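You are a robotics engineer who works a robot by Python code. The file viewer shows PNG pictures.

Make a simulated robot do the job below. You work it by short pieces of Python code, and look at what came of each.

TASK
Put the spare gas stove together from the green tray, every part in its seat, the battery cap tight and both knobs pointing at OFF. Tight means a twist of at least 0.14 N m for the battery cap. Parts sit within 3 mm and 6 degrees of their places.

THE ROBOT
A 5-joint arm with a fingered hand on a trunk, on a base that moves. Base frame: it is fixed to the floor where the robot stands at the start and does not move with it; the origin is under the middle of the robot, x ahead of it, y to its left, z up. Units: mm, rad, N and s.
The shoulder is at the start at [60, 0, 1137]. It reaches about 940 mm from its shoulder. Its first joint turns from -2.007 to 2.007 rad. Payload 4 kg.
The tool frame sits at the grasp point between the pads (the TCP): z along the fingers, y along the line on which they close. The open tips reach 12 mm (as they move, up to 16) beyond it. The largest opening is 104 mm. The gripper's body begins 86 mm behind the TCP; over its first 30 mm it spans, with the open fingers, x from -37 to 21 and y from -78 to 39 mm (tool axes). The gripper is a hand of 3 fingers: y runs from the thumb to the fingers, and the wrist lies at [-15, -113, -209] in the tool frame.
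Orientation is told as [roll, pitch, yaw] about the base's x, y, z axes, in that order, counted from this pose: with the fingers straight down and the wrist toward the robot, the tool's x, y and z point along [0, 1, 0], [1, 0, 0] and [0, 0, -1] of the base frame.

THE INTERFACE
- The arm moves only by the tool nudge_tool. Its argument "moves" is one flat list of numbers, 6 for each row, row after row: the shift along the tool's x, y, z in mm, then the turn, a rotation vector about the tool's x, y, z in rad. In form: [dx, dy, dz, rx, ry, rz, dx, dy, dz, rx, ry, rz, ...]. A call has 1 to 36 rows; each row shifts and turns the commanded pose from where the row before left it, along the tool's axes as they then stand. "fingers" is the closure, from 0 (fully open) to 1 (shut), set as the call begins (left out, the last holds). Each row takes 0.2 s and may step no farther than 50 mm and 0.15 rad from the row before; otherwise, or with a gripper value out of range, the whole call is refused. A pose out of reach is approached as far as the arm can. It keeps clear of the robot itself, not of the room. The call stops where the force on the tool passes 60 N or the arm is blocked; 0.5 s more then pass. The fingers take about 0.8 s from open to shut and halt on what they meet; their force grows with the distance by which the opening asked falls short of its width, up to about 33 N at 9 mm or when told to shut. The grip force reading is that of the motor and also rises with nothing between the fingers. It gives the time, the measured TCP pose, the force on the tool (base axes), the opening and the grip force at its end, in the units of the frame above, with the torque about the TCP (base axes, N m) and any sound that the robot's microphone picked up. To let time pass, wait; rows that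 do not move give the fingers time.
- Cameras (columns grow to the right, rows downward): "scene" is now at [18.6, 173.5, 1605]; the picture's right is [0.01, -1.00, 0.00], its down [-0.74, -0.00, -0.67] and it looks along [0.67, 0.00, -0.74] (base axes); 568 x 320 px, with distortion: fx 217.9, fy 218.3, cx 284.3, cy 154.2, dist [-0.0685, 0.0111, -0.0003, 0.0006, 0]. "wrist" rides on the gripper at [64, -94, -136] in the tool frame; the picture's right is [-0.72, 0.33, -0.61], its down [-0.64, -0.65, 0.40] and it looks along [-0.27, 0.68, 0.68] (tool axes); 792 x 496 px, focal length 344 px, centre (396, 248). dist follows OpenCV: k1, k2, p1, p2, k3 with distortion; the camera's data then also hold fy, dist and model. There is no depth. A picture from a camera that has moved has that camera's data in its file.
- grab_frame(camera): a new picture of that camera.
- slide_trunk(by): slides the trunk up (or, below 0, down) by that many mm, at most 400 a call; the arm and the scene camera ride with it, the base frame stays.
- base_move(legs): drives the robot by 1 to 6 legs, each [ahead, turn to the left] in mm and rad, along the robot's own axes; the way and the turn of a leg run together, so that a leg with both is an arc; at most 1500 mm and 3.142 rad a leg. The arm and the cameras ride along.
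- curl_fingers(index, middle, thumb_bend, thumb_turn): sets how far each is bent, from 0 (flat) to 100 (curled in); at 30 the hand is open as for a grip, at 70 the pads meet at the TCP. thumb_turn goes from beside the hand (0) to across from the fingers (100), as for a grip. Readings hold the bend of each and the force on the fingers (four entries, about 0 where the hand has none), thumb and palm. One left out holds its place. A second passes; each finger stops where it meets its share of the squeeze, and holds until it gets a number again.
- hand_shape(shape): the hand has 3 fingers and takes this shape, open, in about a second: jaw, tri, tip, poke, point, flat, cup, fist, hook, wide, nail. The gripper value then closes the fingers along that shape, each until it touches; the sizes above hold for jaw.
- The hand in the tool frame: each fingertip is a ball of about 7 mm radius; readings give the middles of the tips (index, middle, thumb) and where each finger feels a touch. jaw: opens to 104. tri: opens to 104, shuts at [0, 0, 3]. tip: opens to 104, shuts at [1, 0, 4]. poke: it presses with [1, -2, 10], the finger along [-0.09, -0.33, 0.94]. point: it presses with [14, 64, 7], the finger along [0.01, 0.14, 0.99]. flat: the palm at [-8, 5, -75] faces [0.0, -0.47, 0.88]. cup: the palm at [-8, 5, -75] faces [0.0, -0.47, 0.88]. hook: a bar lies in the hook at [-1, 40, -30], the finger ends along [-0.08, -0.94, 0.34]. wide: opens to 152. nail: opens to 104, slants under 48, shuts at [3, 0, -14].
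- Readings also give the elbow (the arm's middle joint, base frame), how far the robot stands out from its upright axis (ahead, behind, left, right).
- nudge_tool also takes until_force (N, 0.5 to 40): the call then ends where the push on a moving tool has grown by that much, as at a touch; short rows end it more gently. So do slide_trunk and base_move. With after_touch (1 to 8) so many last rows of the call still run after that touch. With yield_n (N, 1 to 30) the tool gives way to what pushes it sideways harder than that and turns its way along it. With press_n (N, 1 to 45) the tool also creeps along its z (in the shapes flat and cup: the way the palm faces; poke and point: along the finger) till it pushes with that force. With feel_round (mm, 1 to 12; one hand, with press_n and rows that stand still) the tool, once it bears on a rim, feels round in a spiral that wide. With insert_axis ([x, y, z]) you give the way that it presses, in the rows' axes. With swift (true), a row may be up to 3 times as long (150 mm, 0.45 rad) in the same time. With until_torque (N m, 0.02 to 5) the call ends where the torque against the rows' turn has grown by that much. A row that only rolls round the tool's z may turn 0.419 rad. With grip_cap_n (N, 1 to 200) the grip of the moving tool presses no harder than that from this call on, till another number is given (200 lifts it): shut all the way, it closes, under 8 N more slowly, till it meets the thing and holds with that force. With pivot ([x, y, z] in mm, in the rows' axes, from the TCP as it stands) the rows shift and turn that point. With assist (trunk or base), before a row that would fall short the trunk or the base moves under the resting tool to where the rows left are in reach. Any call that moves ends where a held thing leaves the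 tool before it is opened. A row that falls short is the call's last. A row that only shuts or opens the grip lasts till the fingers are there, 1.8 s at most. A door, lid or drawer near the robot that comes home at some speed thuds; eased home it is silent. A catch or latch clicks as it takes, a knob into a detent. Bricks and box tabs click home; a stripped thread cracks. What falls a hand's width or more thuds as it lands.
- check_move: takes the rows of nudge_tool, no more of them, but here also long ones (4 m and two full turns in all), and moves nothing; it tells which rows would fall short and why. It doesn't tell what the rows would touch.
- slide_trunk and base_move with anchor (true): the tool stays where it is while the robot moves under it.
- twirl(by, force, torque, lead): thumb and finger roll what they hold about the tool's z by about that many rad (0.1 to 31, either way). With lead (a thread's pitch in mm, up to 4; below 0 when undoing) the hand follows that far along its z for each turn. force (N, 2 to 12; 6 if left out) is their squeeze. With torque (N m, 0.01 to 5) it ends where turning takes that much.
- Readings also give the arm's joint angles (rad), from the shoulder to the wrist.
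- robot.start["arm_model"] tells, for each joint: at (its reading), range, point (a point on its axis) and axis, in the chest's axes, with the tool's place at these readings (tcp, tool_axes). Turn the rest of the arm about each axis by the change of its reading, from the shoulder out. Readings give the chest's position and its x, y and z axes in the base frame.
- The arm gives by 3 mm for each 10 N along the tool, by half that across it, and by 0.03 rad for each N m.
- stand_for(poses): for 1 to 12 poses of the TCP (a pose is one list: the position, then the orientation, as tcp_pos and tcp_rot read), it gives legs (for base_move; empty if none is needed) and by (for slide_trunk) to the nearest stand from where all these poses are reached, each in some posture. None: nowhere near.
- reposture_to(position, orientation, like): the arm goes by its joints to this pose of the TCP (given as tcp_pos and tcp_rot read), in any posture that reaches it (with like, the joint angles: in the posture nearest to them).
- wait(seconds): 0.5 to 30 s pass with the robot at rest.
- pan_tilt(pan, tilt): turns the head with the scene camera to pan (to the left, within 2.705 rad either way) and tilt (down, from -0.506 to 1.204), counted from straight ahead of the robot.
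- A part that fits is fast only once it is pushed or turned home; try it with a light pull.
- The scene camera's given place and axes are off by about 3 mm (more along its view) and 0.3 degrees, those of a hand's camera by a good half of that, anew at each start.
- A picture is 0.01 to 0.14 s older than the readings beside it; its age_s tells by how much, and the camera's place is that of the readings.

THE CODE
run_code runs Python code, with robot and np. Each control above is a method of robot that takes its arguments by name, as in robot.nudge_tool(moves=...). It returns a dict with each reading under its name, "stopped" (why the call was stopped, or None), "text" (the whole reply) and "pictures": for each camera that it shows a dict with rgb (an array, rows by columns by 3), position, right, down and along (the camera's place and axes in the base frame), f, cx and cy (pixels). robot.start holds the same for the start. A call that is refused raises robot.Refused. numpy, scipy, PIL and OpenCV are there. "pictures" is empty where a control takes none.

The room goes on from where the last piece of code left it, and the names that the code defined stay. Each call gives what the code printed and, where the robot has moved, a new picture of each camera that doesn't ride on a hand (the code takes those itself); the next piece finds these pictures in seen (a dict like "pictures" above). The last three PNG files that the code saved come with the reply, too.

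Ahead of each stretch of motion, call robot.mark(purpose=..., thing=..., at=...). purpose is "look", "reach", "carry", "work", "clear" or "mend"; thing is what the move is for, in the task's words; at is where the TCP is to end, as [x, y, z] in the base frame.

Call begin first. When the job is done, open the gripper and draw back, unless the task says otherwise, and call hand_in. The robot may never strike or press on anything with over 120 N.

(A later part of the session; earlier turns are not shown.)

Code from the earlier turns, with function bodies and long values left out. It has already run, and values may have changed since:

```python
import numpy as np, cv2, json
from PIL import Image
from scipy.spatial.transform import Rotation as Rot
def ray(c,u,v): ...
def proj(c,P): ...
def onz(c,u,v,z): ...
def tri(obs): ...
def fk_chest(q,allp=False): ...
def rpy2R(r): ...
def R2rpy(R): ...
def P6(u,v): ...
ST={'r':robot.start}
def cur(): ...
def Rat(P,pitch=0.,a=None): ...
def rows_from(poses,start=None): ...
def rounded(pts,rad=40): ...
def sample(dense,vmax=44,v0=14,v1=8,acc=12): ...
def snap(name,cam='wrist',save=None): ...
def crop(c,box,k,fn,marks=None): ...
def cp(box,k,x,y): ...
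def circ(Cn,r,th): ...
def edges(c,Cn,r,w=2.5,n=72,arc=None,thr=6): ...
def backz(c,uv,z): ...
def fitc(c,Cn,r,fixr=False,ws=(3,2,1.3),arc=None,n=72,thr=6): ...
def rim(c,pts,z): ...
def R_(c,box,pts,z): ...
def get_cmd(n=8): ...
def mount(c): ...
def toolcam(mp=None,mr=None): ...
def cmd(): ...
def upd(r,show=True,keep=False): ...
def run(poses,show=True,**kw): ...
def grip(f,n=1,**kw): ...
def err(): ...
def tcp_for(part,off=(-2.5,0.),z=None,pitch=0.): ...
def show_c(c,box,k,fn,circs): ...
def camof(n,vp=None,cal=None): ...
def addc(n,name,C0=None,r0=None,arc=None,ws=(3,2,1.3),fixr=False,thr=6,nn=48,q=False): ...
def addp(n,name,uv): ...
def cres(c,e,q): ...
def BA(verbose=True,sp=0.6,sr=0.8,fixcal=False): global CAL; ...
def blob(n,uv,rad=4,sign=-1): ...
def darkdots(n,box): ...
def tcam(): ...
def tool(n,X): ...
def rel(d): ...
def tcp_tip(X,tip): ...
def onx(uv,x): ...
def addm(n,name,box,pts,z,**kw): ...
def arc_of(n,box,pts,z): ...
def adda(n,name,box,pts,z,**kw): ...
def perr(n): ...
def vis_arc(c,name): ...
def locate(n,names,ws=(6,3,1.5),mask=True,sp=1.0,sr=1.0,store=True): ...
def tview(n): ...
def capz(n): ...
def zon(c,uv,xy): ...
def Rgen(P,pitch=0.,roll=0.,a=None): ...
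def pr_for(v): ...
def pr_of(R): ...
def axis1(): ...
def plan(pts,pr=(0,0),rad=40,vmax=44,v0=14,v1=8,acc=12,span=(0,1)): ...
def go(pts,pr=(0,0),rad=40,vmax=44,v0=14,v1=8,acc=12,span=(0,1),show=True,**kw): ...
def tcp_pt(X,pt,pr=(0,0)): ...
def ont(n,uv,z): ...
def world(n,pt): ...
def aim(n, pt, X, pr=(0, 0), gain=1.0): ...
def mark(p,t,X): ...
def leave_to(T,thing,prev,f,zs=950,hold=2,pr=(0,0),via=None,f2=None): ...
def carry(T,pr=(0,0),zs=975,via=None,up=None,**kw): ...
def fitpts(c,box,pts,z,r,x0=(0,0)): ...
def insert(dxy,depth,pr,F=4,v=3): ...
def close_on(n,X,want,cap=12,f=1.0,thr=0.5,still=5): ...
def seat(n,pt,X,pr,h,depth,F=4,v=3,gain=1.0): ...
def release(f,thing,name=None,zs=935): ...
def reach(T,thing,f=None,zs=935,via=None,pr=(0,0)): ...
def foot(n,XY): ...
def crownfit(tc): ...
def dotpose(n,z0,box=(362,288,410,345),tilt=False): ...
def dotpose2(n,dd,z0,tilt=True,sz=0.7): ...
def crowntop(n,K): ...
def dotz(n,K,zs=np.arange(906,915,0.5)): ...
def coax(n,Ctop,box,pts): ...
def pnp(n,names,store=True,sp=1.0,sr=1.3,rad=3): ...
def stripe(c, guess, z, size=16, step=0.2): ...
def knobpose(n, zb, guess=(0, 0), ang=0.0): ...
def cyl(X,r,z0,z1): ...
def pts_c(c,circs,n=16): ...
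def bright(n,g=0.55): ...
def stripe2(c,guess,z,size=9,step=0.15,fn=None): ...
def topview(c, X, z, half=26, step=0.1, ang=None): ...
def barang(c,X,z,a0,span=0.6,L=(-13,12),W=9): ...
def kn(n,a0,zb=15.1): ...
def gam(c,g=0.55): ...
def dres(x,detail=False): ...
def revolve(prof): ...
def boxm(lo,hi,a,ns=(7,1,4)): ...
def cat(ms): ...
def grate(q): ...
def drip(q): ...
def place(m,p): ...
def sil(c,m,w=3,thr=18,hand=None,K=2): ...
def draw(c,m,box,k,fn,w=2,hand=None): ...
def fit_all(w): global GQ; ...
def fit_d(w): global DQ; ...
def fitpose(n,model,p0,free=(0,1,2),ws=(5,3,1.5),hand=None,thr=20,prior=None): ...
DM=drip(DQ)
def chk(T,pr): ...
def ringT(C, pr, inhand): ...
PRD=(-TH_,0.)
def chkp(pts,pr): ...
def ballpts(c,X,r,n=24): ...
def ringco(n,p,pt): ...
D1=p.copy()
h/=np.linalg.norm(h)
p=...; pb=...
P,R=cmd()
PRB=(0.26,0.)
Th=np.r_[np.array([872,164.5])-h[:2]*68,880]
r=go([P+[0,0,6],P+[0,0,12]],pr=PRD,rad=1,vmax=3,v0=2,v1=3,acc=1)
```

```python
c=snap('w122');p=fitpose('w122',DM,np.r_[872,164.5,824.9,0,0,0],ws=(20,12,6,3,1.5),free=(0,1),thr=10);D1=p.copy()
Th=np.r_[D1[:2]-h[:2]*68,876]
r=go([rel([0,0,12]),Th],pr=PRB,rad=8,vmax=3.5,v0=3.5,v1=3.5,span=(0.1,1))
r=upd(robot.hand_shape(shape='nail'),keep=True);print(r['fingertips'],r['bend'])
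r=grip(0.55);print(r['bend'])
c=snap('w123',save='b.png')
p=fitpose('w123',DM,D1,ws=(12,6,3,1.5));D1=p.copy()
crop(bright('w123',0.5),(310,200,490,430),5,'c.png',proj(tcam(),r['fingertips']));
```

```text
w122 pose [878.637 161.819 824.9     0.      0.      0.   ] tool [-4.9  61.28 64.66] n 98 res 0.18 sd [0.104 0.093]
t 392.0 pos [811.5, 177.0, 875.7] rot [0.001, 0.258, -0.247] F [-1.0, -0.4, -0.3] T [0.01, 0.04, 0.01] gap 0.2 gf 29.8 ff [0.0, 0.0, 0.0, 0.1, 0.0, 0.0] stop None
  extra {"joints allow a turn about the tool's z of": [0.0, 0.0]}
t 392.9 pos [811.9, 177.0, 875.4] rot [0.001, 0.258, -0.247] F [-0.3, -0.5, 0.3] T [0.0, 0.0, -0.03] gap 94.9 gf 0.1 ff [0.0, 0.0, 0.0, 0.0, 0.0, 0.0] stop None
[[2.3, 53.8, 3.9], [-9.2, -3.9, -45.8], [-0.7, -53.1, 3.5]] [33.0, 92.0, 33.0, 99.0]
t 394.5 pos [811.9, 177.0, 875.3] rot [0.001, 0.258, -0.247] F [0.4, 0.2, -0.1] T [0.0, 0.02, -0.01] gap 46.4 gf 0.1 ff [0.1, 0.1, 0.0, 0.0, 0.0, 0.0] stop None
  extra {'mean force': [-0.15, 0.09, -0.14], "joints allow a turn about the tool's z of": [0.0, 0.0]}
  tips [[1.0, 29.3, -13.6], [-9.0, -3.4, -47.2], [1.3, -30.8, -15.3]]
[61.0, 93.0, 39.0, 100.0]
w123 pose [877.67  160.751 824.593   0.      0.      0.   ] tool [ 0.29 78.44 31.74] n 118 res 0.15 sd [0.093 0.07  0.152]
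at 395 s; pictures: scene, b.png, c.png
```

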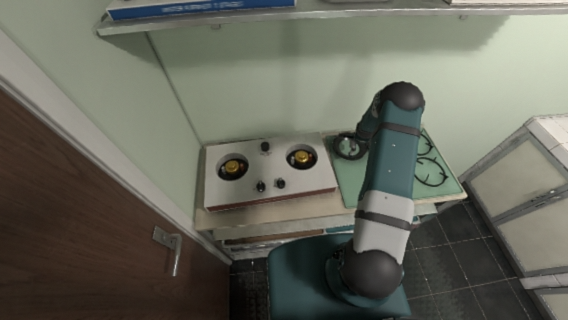

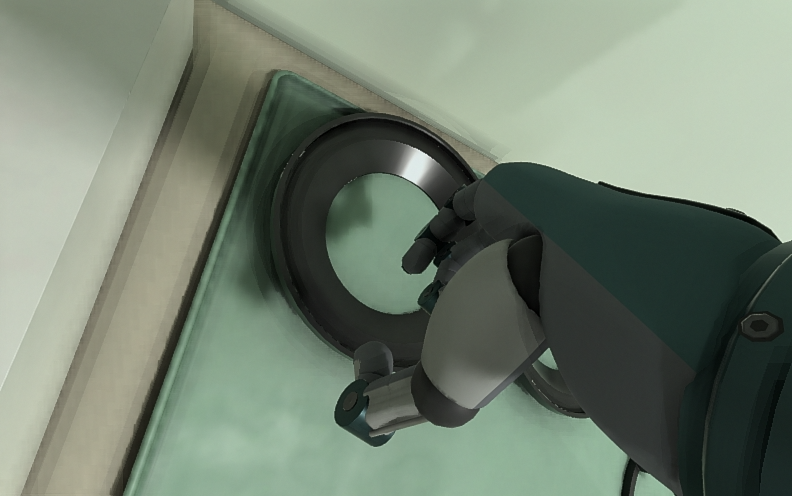

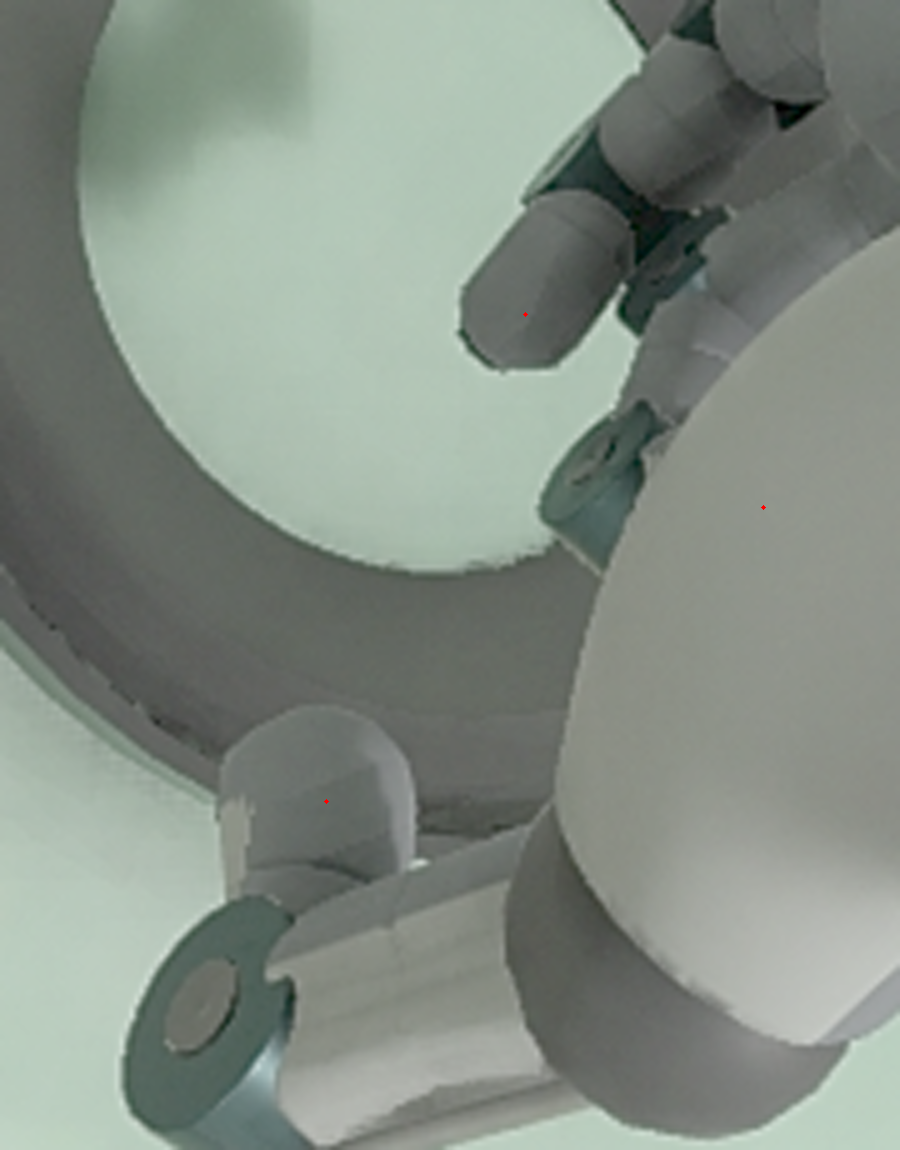

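```python
def onx(uv,x):
    o,d=ray(tcam(),*uv);return o+d*(x-o[0])/d[0]
B=((310,200),5)
for x in(9,10,11.5): print('nail thumb IP',onx(cp(*B,200,1005),x).round(1),' index DIP',onx(cp(*B,560,162),x-1).round(1))
B=((200,60),3)
for x in(13,14.5): print('jaw14 index DIP',onx(cp(*B,560,607),x).round(1),'PIP',onx(cp(*B,655,500),x+1).round(1),'thumb IP',onx(cp(*B,505,835),x-4).round(1))
crop(bright('w123',0.5),(392,228,452,288),14,'a.png',ballpts(tcam(),[1,29.3,-13.6],7));
crop(bright('w123',0.5),(330,330,410,450),9,'b.png',ballpts(tcam(),[1.3,-30.8,-15.3],8));
```

```text
nail thumb IP [  9.  -53.6 -24.8]  index DIP [  8.   43.1 -20.9]
nail thumb IP [ 10.  -54.4 -26.8]  index DIP [  9.   40.6 -22.9]
nail thumb IP [ 11.5 -55.6 -29.9]  index DIP [ 10.5  36.8 -26.1]
jaw14 index DIP [13.  22.3 -6.9] PIP [ 14.   37.3 -26.7] thumb IP [  9.  -25.8 -17.1]
jaw14 index DIP [ 14.5  18.7 -10.8] PIP [ 15.5  33.2 -30.1] thumb IP [ 10.5 -27.8 -20.4]
at 395 s; pictures: a.png, b.png
```

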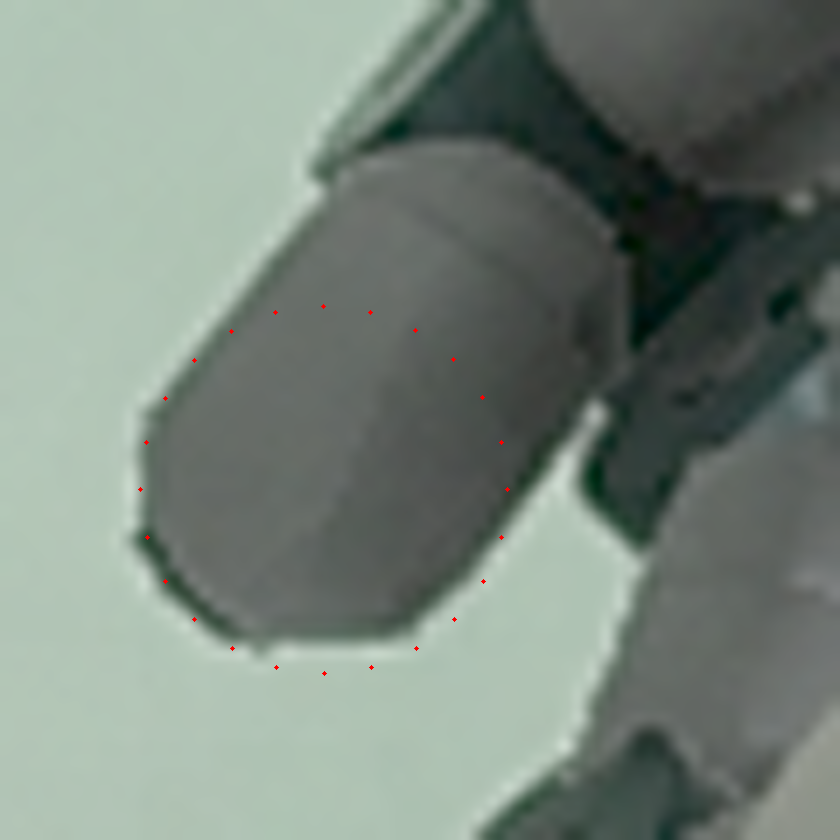

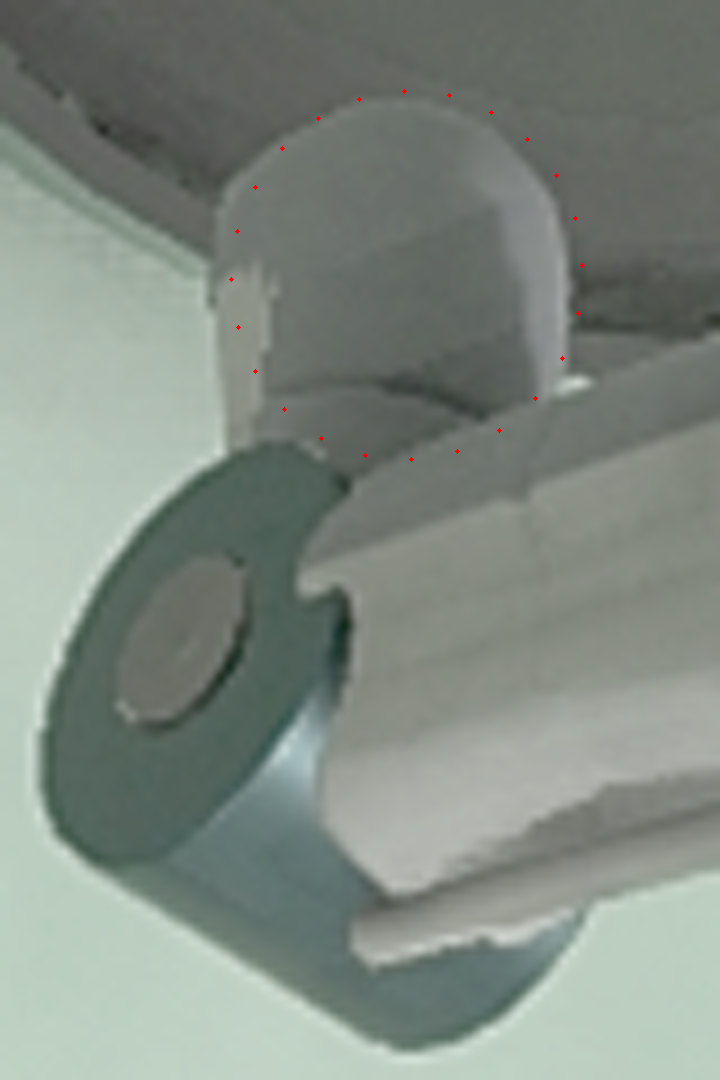

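```python
B=((392,228),14)
for x in(0,1,2): print(x,onx(cp(*B,200,600),x).round(1))
print(onx(cp(*B,138,537),4.5).round(1),onx(cp(*B,262,650),-2.5).round(1))
tp=np.array(ST['r']['fingertips']);print([ringco('w123',D1,t) for t in tp],ringco('w123',D1,onx(cp(*B,200,600),1)),ringco('w123',D1,[1,43,-21]),ringco('w123',D1,[1,-54,-26]))
```

```text
0 [ 0.  28.3 -5.5]
1 [ 1.  26.3 -7.6]
2 [ 2.  24.4 -9.7]
[ 4.5 26.7 -7.6] [-2.5 26.9 -7.2]
[(36.0, 56.4), (59.7, 97.2), (93.6, 73.4)] (40.4, 51.3) (20.8, 60.0) (113.3, 89.6)
at 395 s; pictures: none, as the robot has not moved
```

```python
PRN=(0.12,0.);IX=np.array([1.1,29.5,-13.8])
def nailT(C,rr,z,pr=PRN):
    P=np.array(C,float)
    for _ in range(4):
        R=Rgen(P,*pr);hh=R[:,1].copy();hh[2]=0;hh/=np.linalg.norm(hh);X=np.r_[C[:2]-hh[:2]*rr,C[2]+z];P=X-R@IX
    return P,X
Tn,X=nailT(D1[:3],42,13);Tn=aim('w123',IX,X,PRN,gain=0.7);print(Tn)
mark('mend','drip tray',Tn-[0,0,6])
r=go([Tn+[0,0,22],Tn],pr=PRN,rad=10,vmax=12,v0=8,v1=4,span=(0,0.7));print(r['fingertips'])
c=snap('w124');p=fitpose('w124',DM,D1,thr=10,ws=(6,3,1.5))
print([ringco('w124',p,t) for t in r['fingertips']])
crop(bright('w124',0.5),(310,200,490,430),5,'c.png',proj(tcam(),r['fingertips']));
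```

```text
[807.24  178.516 827.868]
t 396.0 pos [807.5, 179.0, 827.9] rot [0.001, 0.121, -0.252] F [-1.4, 0.4, -0.9] T [0.0, -0.01, -0.02] gap 46.5 gf 0.2 ff [0.0, 0.0, 0.0, 0.0, 0.0, 0.1] stop None
  extra {"joints allow a turn about the tool's z of": [0.0, 0.0]}
[[1.0, 29.3, -13.6], [-9.0, -3.4, -47.2], [1.3, -30.8, -15.3]]
w124 pose [877.939 161.901 825.296   0.      0.      0.   ] tool [ 1.01 72.26 -6.16] n 79 res 0.15 sd [0.223 0.087 0.179]
[(41.8, 12.6), (70.9, 49.9), (101.2, 21.5)]
at 396 s; pictures: scene, c.png
```

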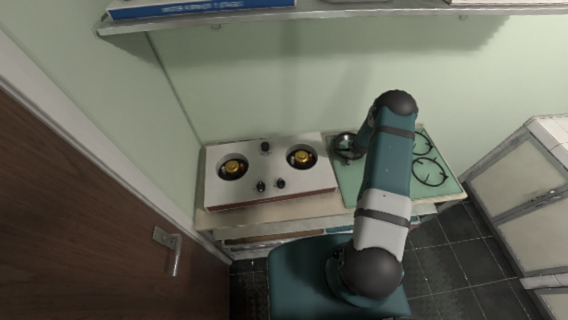

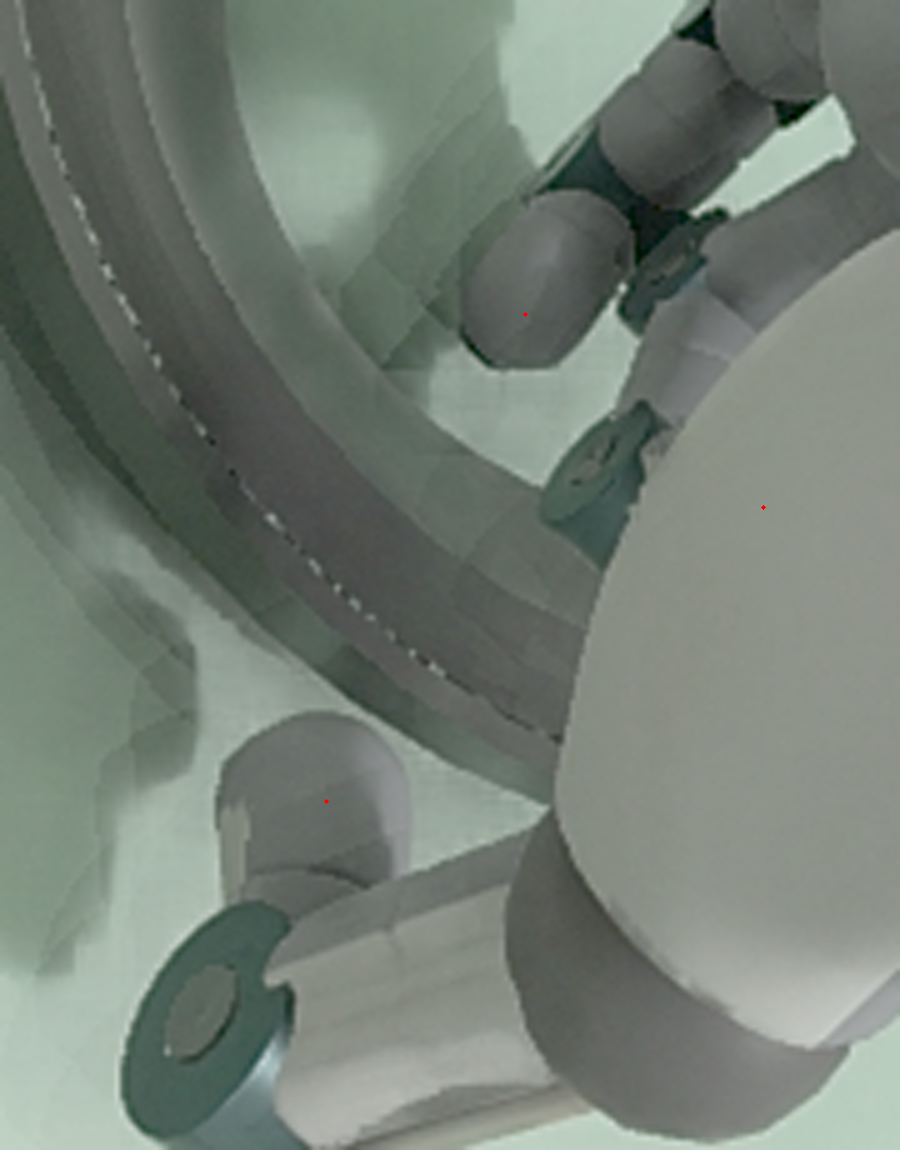

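```python
P,R=cmd()
r=go([P+[0,0,-7.2]],pr=PRN,vmax=2.5,v0=2.5,v1=1.5,acc=1);print(r['fingertips'])
r=run([cmd()]*3,press_n=5);print(r['fingertips'])
r=run([cmd()]*6,press_n=5,fingers=1.0,grip_cap_n=7);print(r['fingertips'],r['bend'])
c=snap('w125',save='b.png');p=fitpose('w125',DM,D1,free=(0,1,2,3,4),thr=10,ws=(10,6,3,1.5))
print([ringco('w125',p,t) for t in r['fingertips']])
crop(bright('w125',0.5),(310,200,490,430),5,'c.png',proj(tcam(),r['fingertips']));
```

```text
t 397.1 pos [806.6, 178.2, 820.1] rot [0.001, 0.12, -0.252] F [0.6, -0.1, 2.0] T [-0.01, -0.02, 0.03] gap 46.5 gf 0.0 ff [1.8, 0.0, 0.0, 0.1, 0.0, 0.0] stop None
  extra {'touch': [[4.7, 27.2, -7.2], None, None], "joints allow a turn about the tool's z of": [0.0, 0.0]}
[[1.0, 29.3, -13.6], [-9.0, -3.4, -47.2], [1.3, -30.8, -15.3]]
t 398.0 pos [806.7, 178.3, 819.7] rot [0.001, 0.115, -0.249] F [1.1, 0.9, 5.5] T [0.02, -0.13, 0.02] gap 46.3 gf 0.0 ff [5.6, 0.1, 0.0, 0.0, 0.0, 0.0] stop None
  extra {'mean force': [-0.04, -0.04, 3.71], 'touch': [[4.6, 27.6, -6.8], None, None], "joints allow a turn about the tool's z of": [0.0, 0.0]}
[[1.0, 29.3, -13.6], [-9.0, -3.4, -47.2], [1.3, -30.8, -15.3]]
t 400.6 pos [807.0, 177.9, 820.1] rot [0.001, 0.114, -0.249] F [0.0, 0.1, 5.2] T [-0.02, -0.18, 0.0] gap 31.0 gf 7.2 ff [10.8, 0.0, 0.0, 0.0, 7.6, 0.0] stop None
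  extra {'mean force': [0.79, -0.06, 5.33], 'touch': [[0.4, 19.4, -7.5], None, [1.5, -18.7, -16.3]], "joints allow a turn about the tool's z of": [0.0, 0.0]}
[[1.8, 22.2, -14.4], [-8.7, -2.2, -58.7], [2.3, -23.4, -14.8]] [71.0, 100.0, 50.0, 100.0]
w125 pose [876.026 161.548 824.949   0.003  -0.001   0.   ] tool [  1.18  69.91 -12.88] n 68 res 0.11 sd [0.453 0.159 0.515 0.003 0.005]
[(47.2, 6.9), (67.2, 53.7), (92.5, 12.5)]
at 401 s; pictures: scene, b.png, c.png
```

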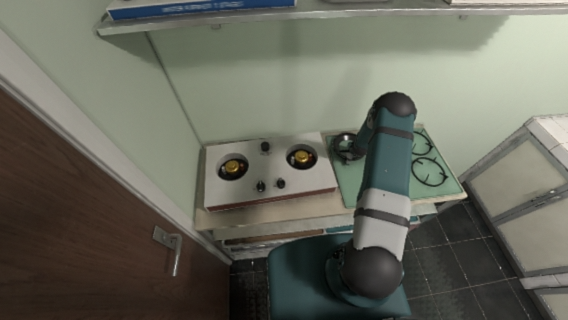

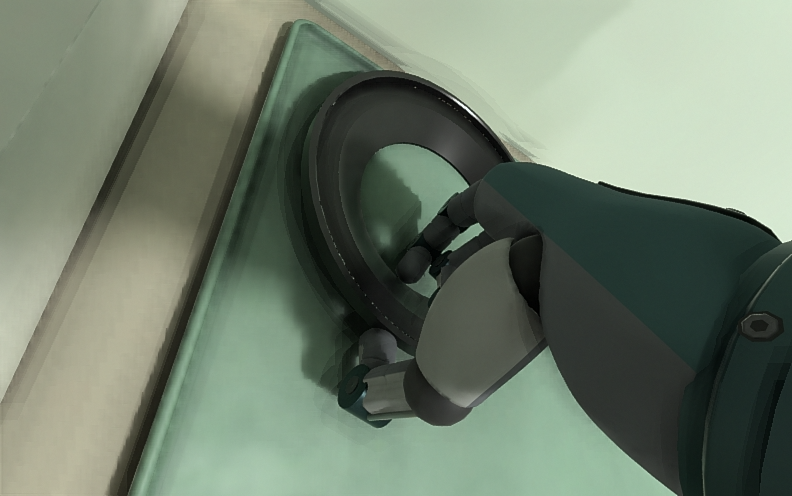

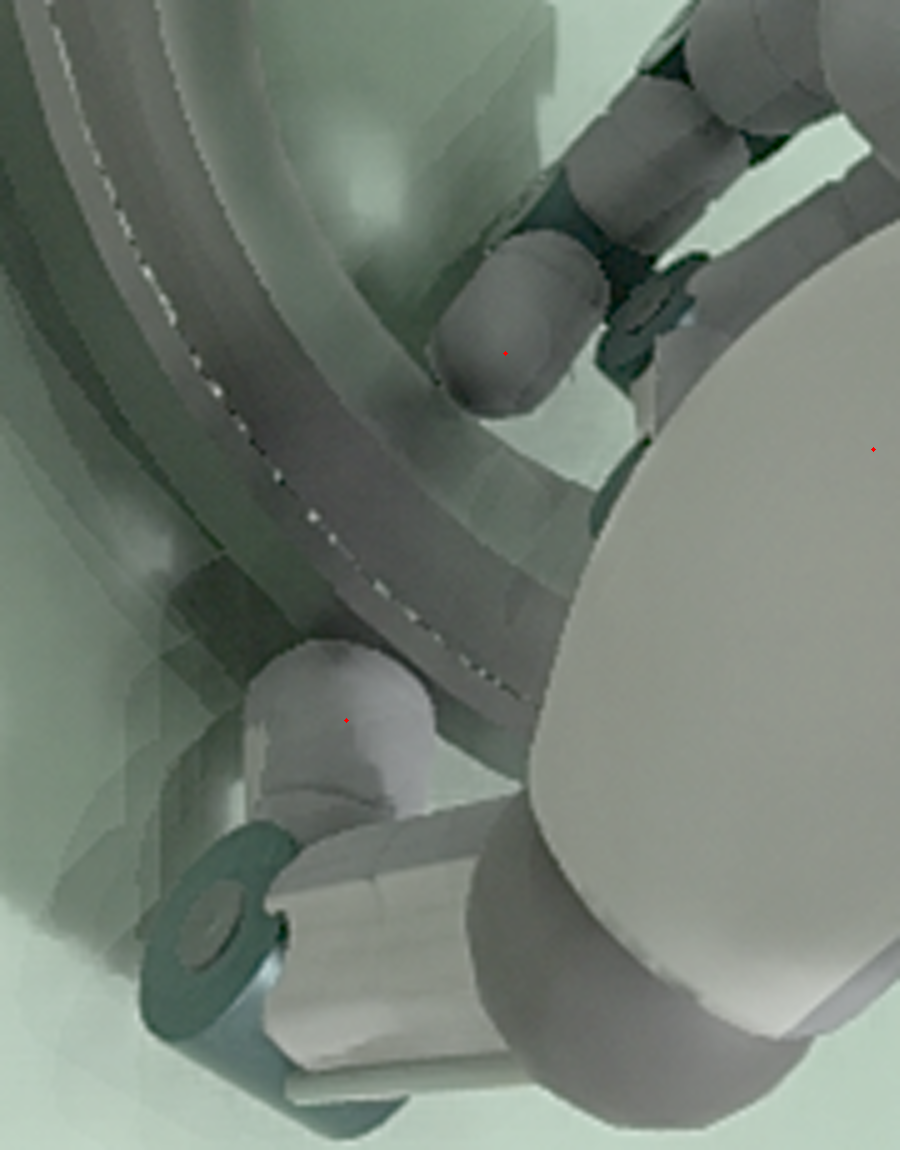

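```python
r=run([cmd()]*5,press_n=6,fingers=1.0,grip_cap_n=14);print(r['fingertips'],r['bend'])
c=snap('w126');p=fitpose('w126',DM,p,free=(0,1,2,3,4),thr=10,ws=(10,6,3,1.5))
print([ringco('w126',p,t) for t in r['fingertips']])
Image.fromarray(np.hstack([crop(bright(n,0.45),(340,235,450,380),5,None) for n in('w125','w126')])).save('c.png')
```

```text
t 401.8 pos [807.3, 177.6, 820.2] rot [0.001, 0.111, -0.252] F [0.8, 0.6, 6.2] T [-0.1, -0.28, -0.02] gap 30.5 gf 14.1 ff [16.7, 0.1, 0.1, 0.0, 13.6, 0.0] stop None
  extra {'mean force': [0.99, 0.41, 5.58], 'touch': [[0.4, 19.3, -8.2], None, [1.8, -19.7, -14.9]], "joints allow a turn about the tool's z of": [0.0, 0.0]}
[[1.8, 22.2, -14.4], [-8.7, -2.2, -58.7], [2.3, -23.4, -14.8]] [71.0, 100.0, 50.0, 100.0]
w126 pose [876.31  161.352 824.764   0.002  -0.001   0.   ] tool [  1.48  69.94 -12.39] n 65 res 0.11 sd [0.408 0.118 0.467 0.002 0.004]
[(47.2, 7.3), (67.3, 54.0), (92.5, 12.7)]
at 402 s; pictures: scene, c.png
```

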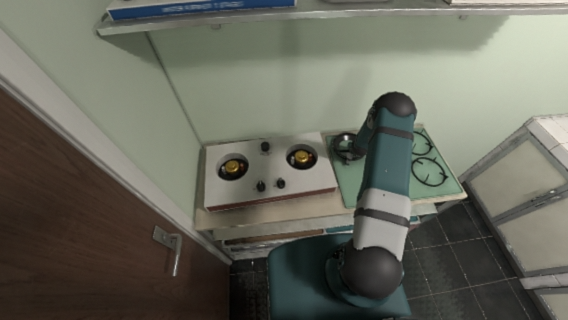

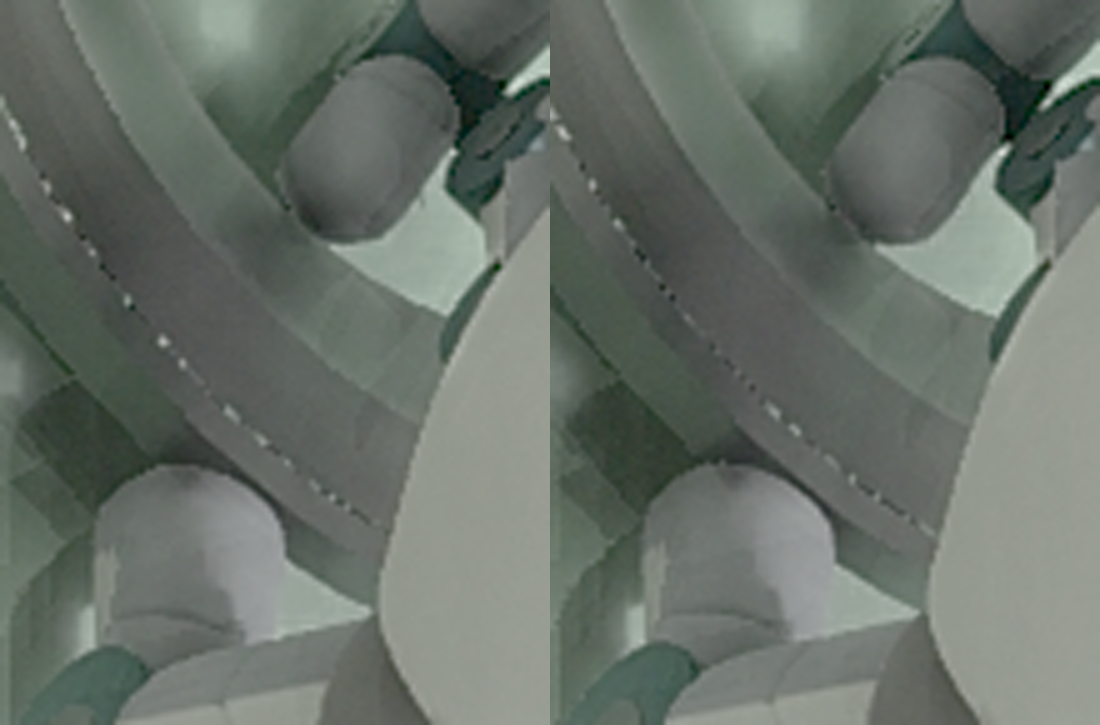

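```python
P,R=cmd();print(P)
r=run([(P+[0,0,z],R) for z in(1.5,3,5,7,9,11,12,12,12)]);print(r['fingertips'],r['bend'])
c=snap('w127',save='b.png');p=fitpose('w127',DM,p+[0,0,4,0,0,0],free=(0,1,2,3,4),thr=10,ws=(16,10,6,3,1.5))
print([ringco('w127',p,t) for t in r['fingertips']])
Image.fromarray(np.hstack([crop(bright(n,0.45),(340,235,450,380),5,None) for n in('w126','w127')])).save('c.png')
```

```text
[806.473 178.089 817.862]
t 403.7 pos [805.7, 179.1, 828.1] rot [0.0, 0.118, -0.251] F [-0.3, -0.5, 0.2] T [0.0, -0.05, -0.05] gap 29.2 gf 7.7 ff [5.8, 0.0, 0.0, 0.1, 5.8, 0.0] stop None
  extra {'mean force': [-0.21, -0.34, -0.3], 'touch': [[4.7, 18.0, -5.8], None, [1.0, -17.8, -15.5]], "joints allow a turn about the tool's z of": [0.0, 0.0]}
[[1.5, 21.6, -12.9], [-8.7, -2.2, -58.7], [2.4, -23.8, -14.9]] [70.0, 100.0, 50.0, 100.0]
w127 pose [874.63  162.944 827.784   0.026   0.06    0.   ] tool [ 1.47 70.33 -8.02] n 63 res 0.09 sd [0.438 0.134 0.459 0.003 0.003]
[(47.8, 10.6), (66.8, 58.9), (92.7, 17.9)]
at 404 s; pictures: scene, b.png, c.png
```

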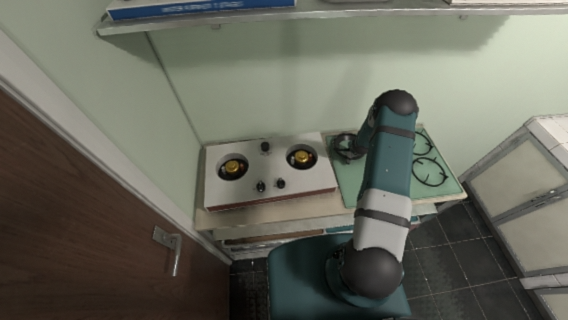

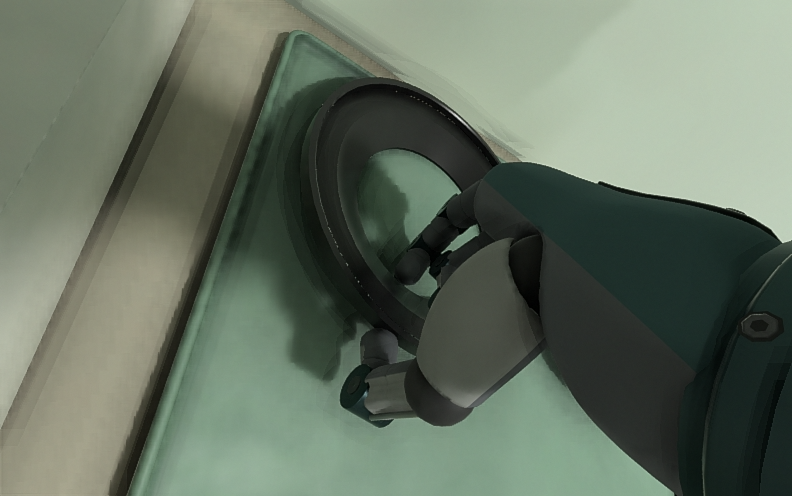

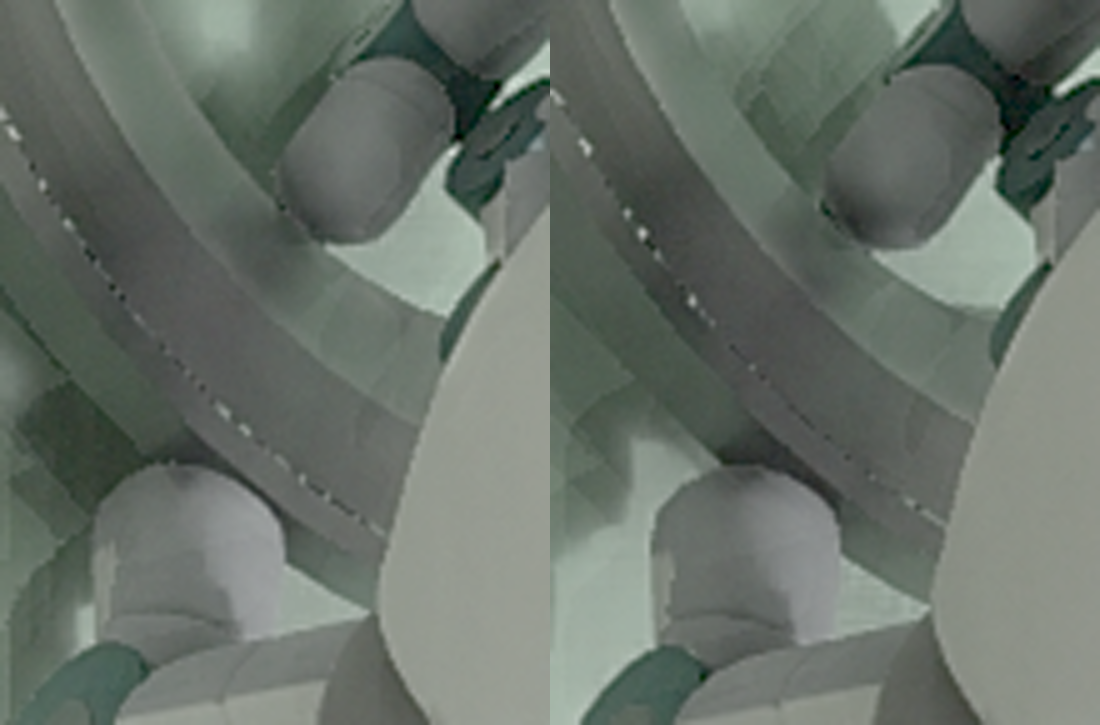

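```python
P,R=cmd()
def swing(pt,X1,pr1,n,hold=0):
    # move the tool point pt in a straight line to X1 while pitch and roll go to pr1
    P,R=cmd();X0=P+R@np.array(pt,float);p0=pr_of(R);out=[]
    for i in range(1,n+1):
        s=i/n;pr=p0+(np.array(pr1,float)-p0)*s;Q=tcp_pt(X0+(np.array(X1)-X0)*s,pt,pr);out.append((Q,Rgen(Q,*pr)))
    return out+[out[-1]]*hold
HP=np.array([1.,18,-6.5]);X0=P+R@HP
r=run(swing(HP,X0+[0,0,8],(0.03,0),6,4));print(r['fingertips'],r['bend'])
c=snap('w128',save='b.png');p=fitpose('w128',DM,p+[0,0,6,0,0,0],free=(0,1,2,3,4),thr=10,ws=(16,10,6,3,1.5))
def tilt(p):
    R=cmd()[1];hh=R[:2,1]/np.linalg.norm(R[:2,1]);return 'droop %.3f roll %.3f lowest %.1f'%(p[3]*-hh[1]+p[4]*hh[0],p[3:5]@hh,place(DM,p)[1][:,2].min())
print(tilt(p))
Image.fromarray(np.hstack([crop(bright(n,0.45),(340,235,450,380),5,None) for n in('w127','w128')])).save('c.png')
```

```text
t 405.9 pos [806.7, 177.2, 836.4] rot [0.0, 0.029, -0.251] F [-0.5, -0.6, 1.3] T [-0.01, -0.13, -0.06] gap 9.1 gf 6.9 ff [6.3, 0.0, 0.0, 0.1, 5.8, 0.0] stop None
  extra {'mean force': [0.23, -0.13, 0.18], 'touch': [[4.6, 4.4, -10.9], None, [3.2, -10.7, -19.9]], "joints allow a turn about the tool's z of": [0.0, 0.0]}
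[[3.7, 9.8, -14.0], [-9.0, -1.9, -58.2], [3.1, -14.3, -15.2]] [75.0, 100.0, 50.0, 100.0]
w128 pose [872.666 164.242 823.606   0.075   0.095   0.   ] tool [ 3.83 67.46 10.84] n 75 res 0.34 sd [0.71  0.122 0.697 0.005 0.004]
droop 0.111 roll 0.049 lowest 817.1
at 406 s; pictures: scene, b.png, c.png
```

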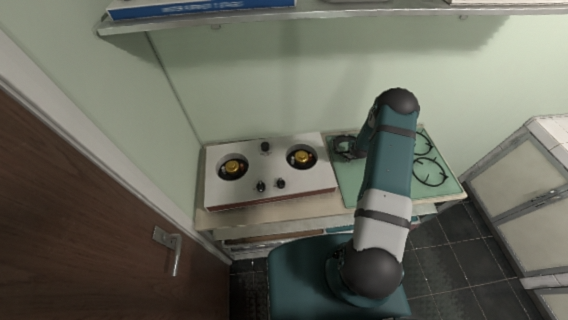

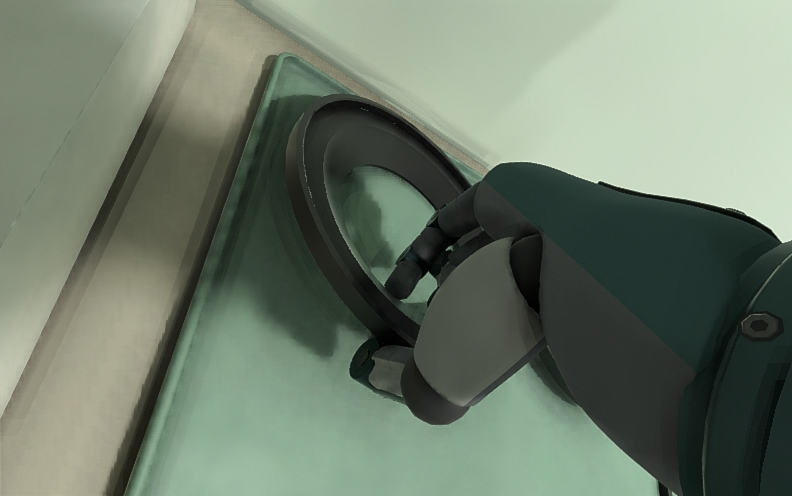

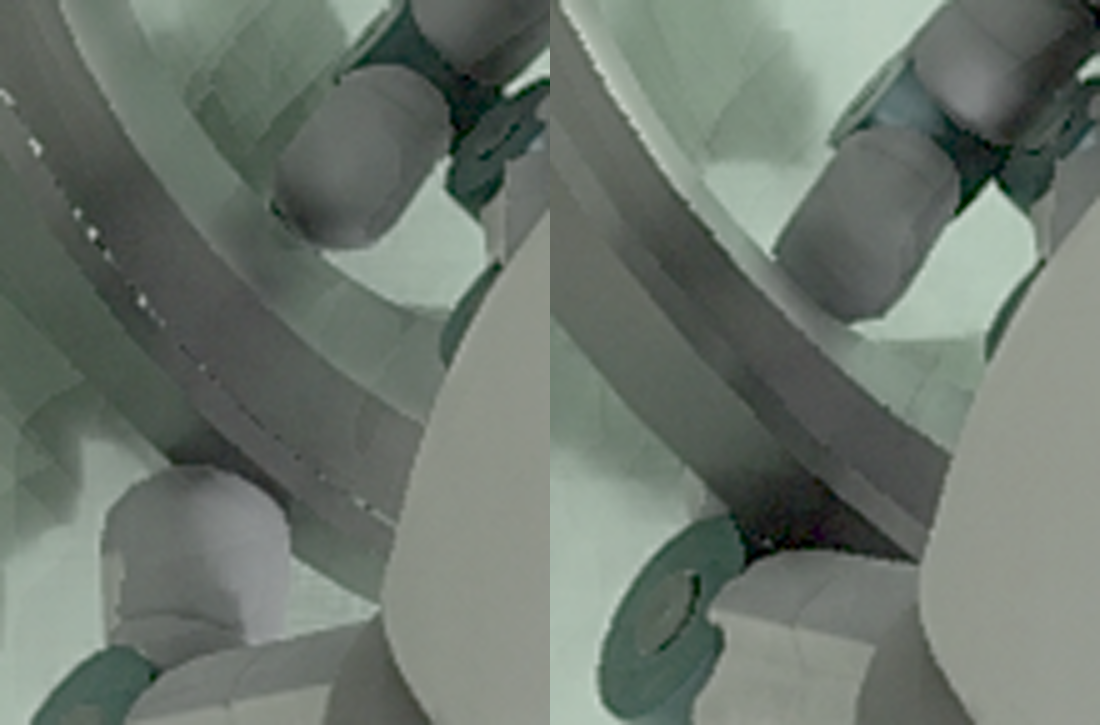

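```python
def ringpose(cx,cy,droop,roll=0.):
    R=cmd()[1];hh=R[:2,1]/np.linalg.norm(R[:2,1]);v=droop*np.array([-hh[1],hh[0]])+roll*hh
    return np.r_[cx,cy,824.9+53.5*np.sin(np.hypot(droop,roll)),v,0]
for dr in(0.15,0.22,0.28):
  for dd in(-12,0):
    q=fitpose('w128',DM,ringpose(872+dd,164-dd*0.25,dr),free=(0,1,2,3,4),thr=8,ws=(12,8,6,3,1.5));print('  ',tilt(q))
    if dr==0.22 and dd==-12: p=q
draw(camof('w128'),place(DM,p),(270,80,490,420),3,'a.png');
def ringloc(n,p,pt):
    Rr=Rot.from_rotvec([p[3],p[4],0]).as_matrix();X=Rr.T@(world(n,pt)-p[:3]);return round(float(np.hypot(X[0],X[1])),1),round(float(X[2]),1)
print([ringloc('w128',p,t) for t in ST['r']['fingertips']],[ringloc('w128',p,t) for t in ST['r']['touch'] if t])
```

```text
w128 pose [873.001 164.158 823.26    0.08    0.094   0.   ] tool [ 3.83 67.82 11.18] n 74 res 0.37 sd [0.833 0.148 0.756 0.005 0.003]
   droop 0.110 roll 0.054 lowest 816.7
w128 pose [862.896 168.037 835.596   0.069   0.17    0.   ] tool [ 5.08 56.71 -0.84] n 78 res 0.16 sd [0.492 0.12  0.506 0.002 0.003]
   droop 0.182 roll 0.025 lowest 825.8
w128 pose [858.798 169.477 840.179   0.062   0.194   0.   ] tool [ 5.46 52.25 -5.3 ] n 75 res 0.21 sd [0.167 0.183 0.207 0.003 0.002]
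   droop 0.203 roll 0.012 lowest 829.3
w128 pose [862.227 164.194 838.994   0.109   0.223   0.   ] tool [ 1.19 56.92 -4.25] n 74 res 0.34 sd [0.15  0.104 0.148 0.002 0.002]
   droop 0.243 roll 0.050 lowest 825.8
w128 pose [862.817 168.039 835.664   0.069   0.17    0.   ] tool [ 5.06 56.63 -0.91] n 79 res 0.15 sd [0.491 0.12  0.508 0.002 0.003]
   droop 0.182 roll 0.025 lowest 825.9
w128 pose [862.225 164.218 839.005   0.109   0.223   0.   ] tool [ 1.22 56.91 -4.26] n 75 res 0.39 sd [0.153 0.121 0.164 0.002 0.002]
   droop 0.243 roll 0.050 lowest 825.8
[(43.4, 1.2), (64.0, 42.9), (67.3, -1.8)] [(48.1, -2.8), (64.6, 3.5)]
at 406 s; pictures: a.png
```

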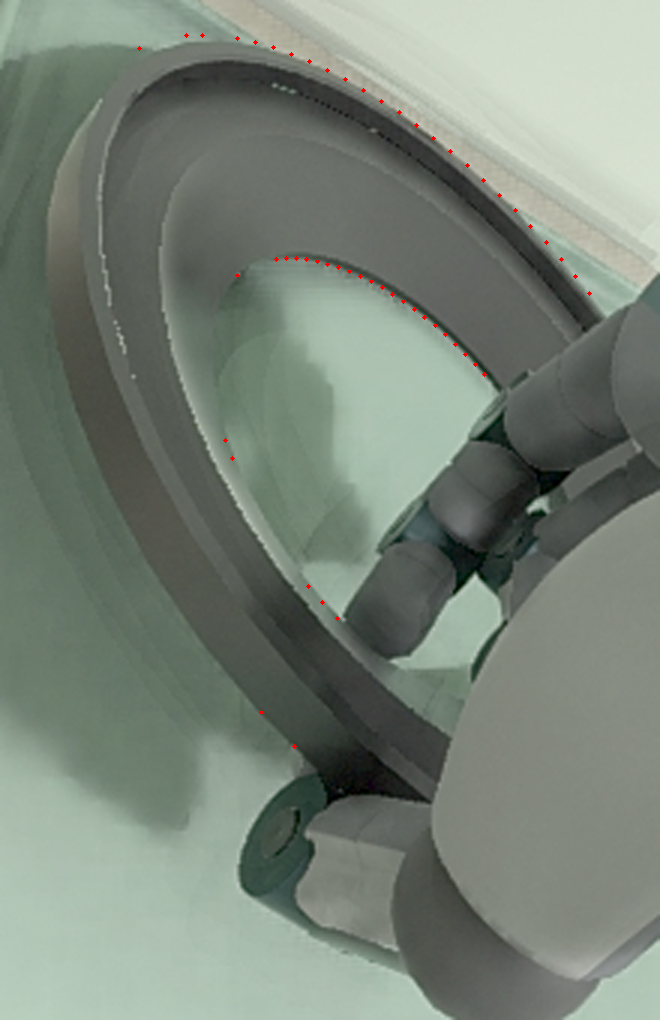

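```python
p=fitpose('w128',DM,np.r_[862.85,168.04,835.6,0.069,0.17,0],free=(0,1,2,3,4),thr=8,ws=(2,1.5))
print([ringloc('w128',p,t) for t in ST['r']['fingertips']],[ringloc('w128',p,t) for t in ST['r']['touch'] if t])
P,R=cmd();PP=np.array([3.,-4,-15]);X0=P+R@PP;print(X0)
mark('carry','drip tray',tcp_pt(X0+[0,0,10],PP,(-0.45,0)))
r=run(swing(PP,X0+[-2,0.5,10],(-0.45,0),8,3));print(r['fingertips'],r['bend'])
c=snap('w129',save='b.png')
for dr in(0.2,0.27,0.33):
    q=fitpose('w129',DM,ringpose(860,168.5,dr),free=(0,1,2,3,4),thr=8,ws=(12,8,6,3,1.5));print('  ',tilt(q))
crop(bright('w129',0.45),(270,150,490,430),4,'a.png');
```

```text
w128 pose [862.839 168.035 835.64    0.069   0.17    0.   ] tool [ 5.07 56.65 -0.88] n 79 res 0.15 sd [0.492 0.121 0.508 0.002 0.003]
[(48.3, 5.9), (67.8, 48.1), (72.3, 3.4)] [(53.2, 1.9), (69.5, 8.6)]
[804.229 181.778 851.329]
t 408.2 pos [812.6, 175.7, 848.5] rot [-0.003, -0.452, -0.247] F [-0.4, -0.3, -0.3] T [-0.03, -0.06, 0.02] gap 1.4 gf 12.3 ff [10.1, 1.0, 0.0, 0.0, 9.9, 0.0] stop None
  extra {'mean force': [-0.09, -0.33, 0.29], 'touch': [[2.4, 0.3, -11.1], [-8.7, -8.6, -36.8], [2.2, -5.3, -17.3]], "joints allow a turn about the tool's z of": [0.0, 0.0]}
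[[4.1, 6.4, -13.9], [-8.8, -2.5, -58.7], [3.1, -9.8, -16.5]] [76.0, 100.0, 50.0, 100.0]
w129 pose [851.75  169.587 843.462   0.118   0.276   0.   ] tool [ 3.71 33.29 21.75] n 91 res 0.12 sd [4.379 0.738 1.831 0.002 0.005]
   droop 0.297 roll 0.045 lowest 827.6
w129 pose [851.318 170.216 843.788   0.117   0.277   0.   ] tool [ 4.21 32.92 21.21] n 91 res 0.12 sd [2.047 0.346 0.869 0.002 0.003]
   droop 0.298 roll 0.045 lowest 827.9
w129 pose [842.778 170.275 845.984   0.126   0.304   0.   ] tool [ 2.17 26.42 15.62] n 76 res 0.19 sd [0.482 0.367 0.263 0.001 0.002]
   droop 0.326 roll 0.046 lowest 828.7
at 408 s; pictures: scene, b.png, a.png
```

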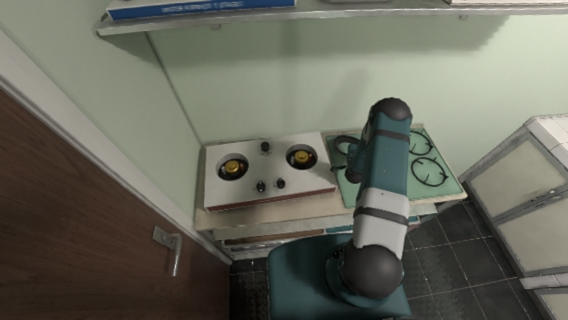

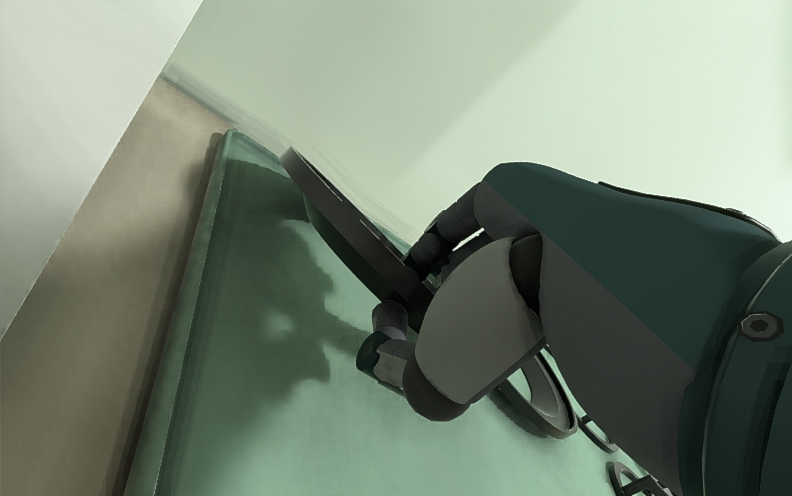

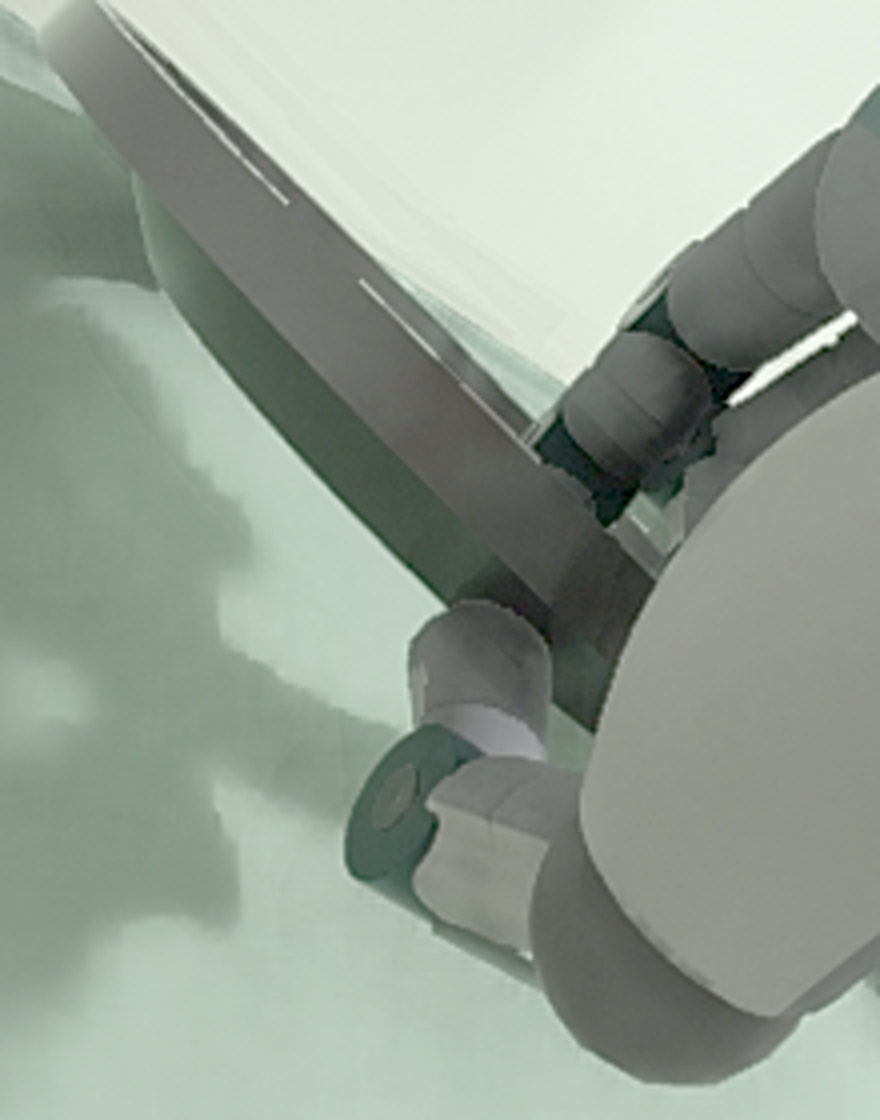

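```python
P,R=cmd();X0=P+R@PP
r=run(swing(PP,X0+[0,0,18],(-0.6,0),6,5));print(r['fingertips'],r['bend'])
c=snap('w130',save='b.png')
for dr in(0.25,0.33,0.42):
    p0=ringpose(851,170,dr);p0[2]=X0[2]+18-2-62*np.sin(dr)-6
    q=fitpose('w130',DM,p0,free=(0,1,2,3,4),thr=8,ws=(12,8,6,3,1.5));print('  ',tilt(q))
crop(bright('w130',0.45),(250,130,490,430),4,'a.png');
```

```text
t 410.5 pos [814.1, 176.8, 870.7] rot [0.001, -0.601, -0.252] F [-0.4, 0.2, 0.1] T [0.0, 0.04, 0.01] gap 1.7 gf 13.9 ff [10.5, 3.3, 0.0, 0.0, 12.4, 0.1] stop None
  extra {'mean force': [0.09, 0.08, -1.18], 'touch': [[3.9, 1.1, -12.2], [-11.1, -8.7, -44.7], [1.9, -5.1, -16.1]], "joints allow a turn about the tool's z of": [0.0, 0.0]}
[[5.2, 4.4, -13.0], [-8.0, -0.4, -58.1], [3.1, -9.8, -16.5]] [76.0, 100.0, 50.0, 100.0]
w130 pose [872.967 145.753 844.661   0.068   0.307   0.   ] tool [-15.45  38.68  58.07] n 34 res 0.31 sd [3.403 1.298 1.795 0.01  0.01 ]
   droop 0.315 roll -0.010 lowest 828.1
w130 pose [840.029 174.774 854.339   0.158   0.369   0.   ] tool [ 4.48 11.87 27.98] n 34 res 0.52 sd [0.317 0.404 0.188 0.002 0.002]
   droop 0.397 roll 0.061 lowest 830.7
w130 pose [887.981 164.621 839.125   0.064   0.336   0.   ] tool [ 6.56 43.66 68.22] n 46 res 0.67 sd [4.506 0.378 2.023 0.007 0.005]
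   droop 0.342 roll -0.022 lowest 820.7
at 411 s; pictures: scene, b.png, a.png
```

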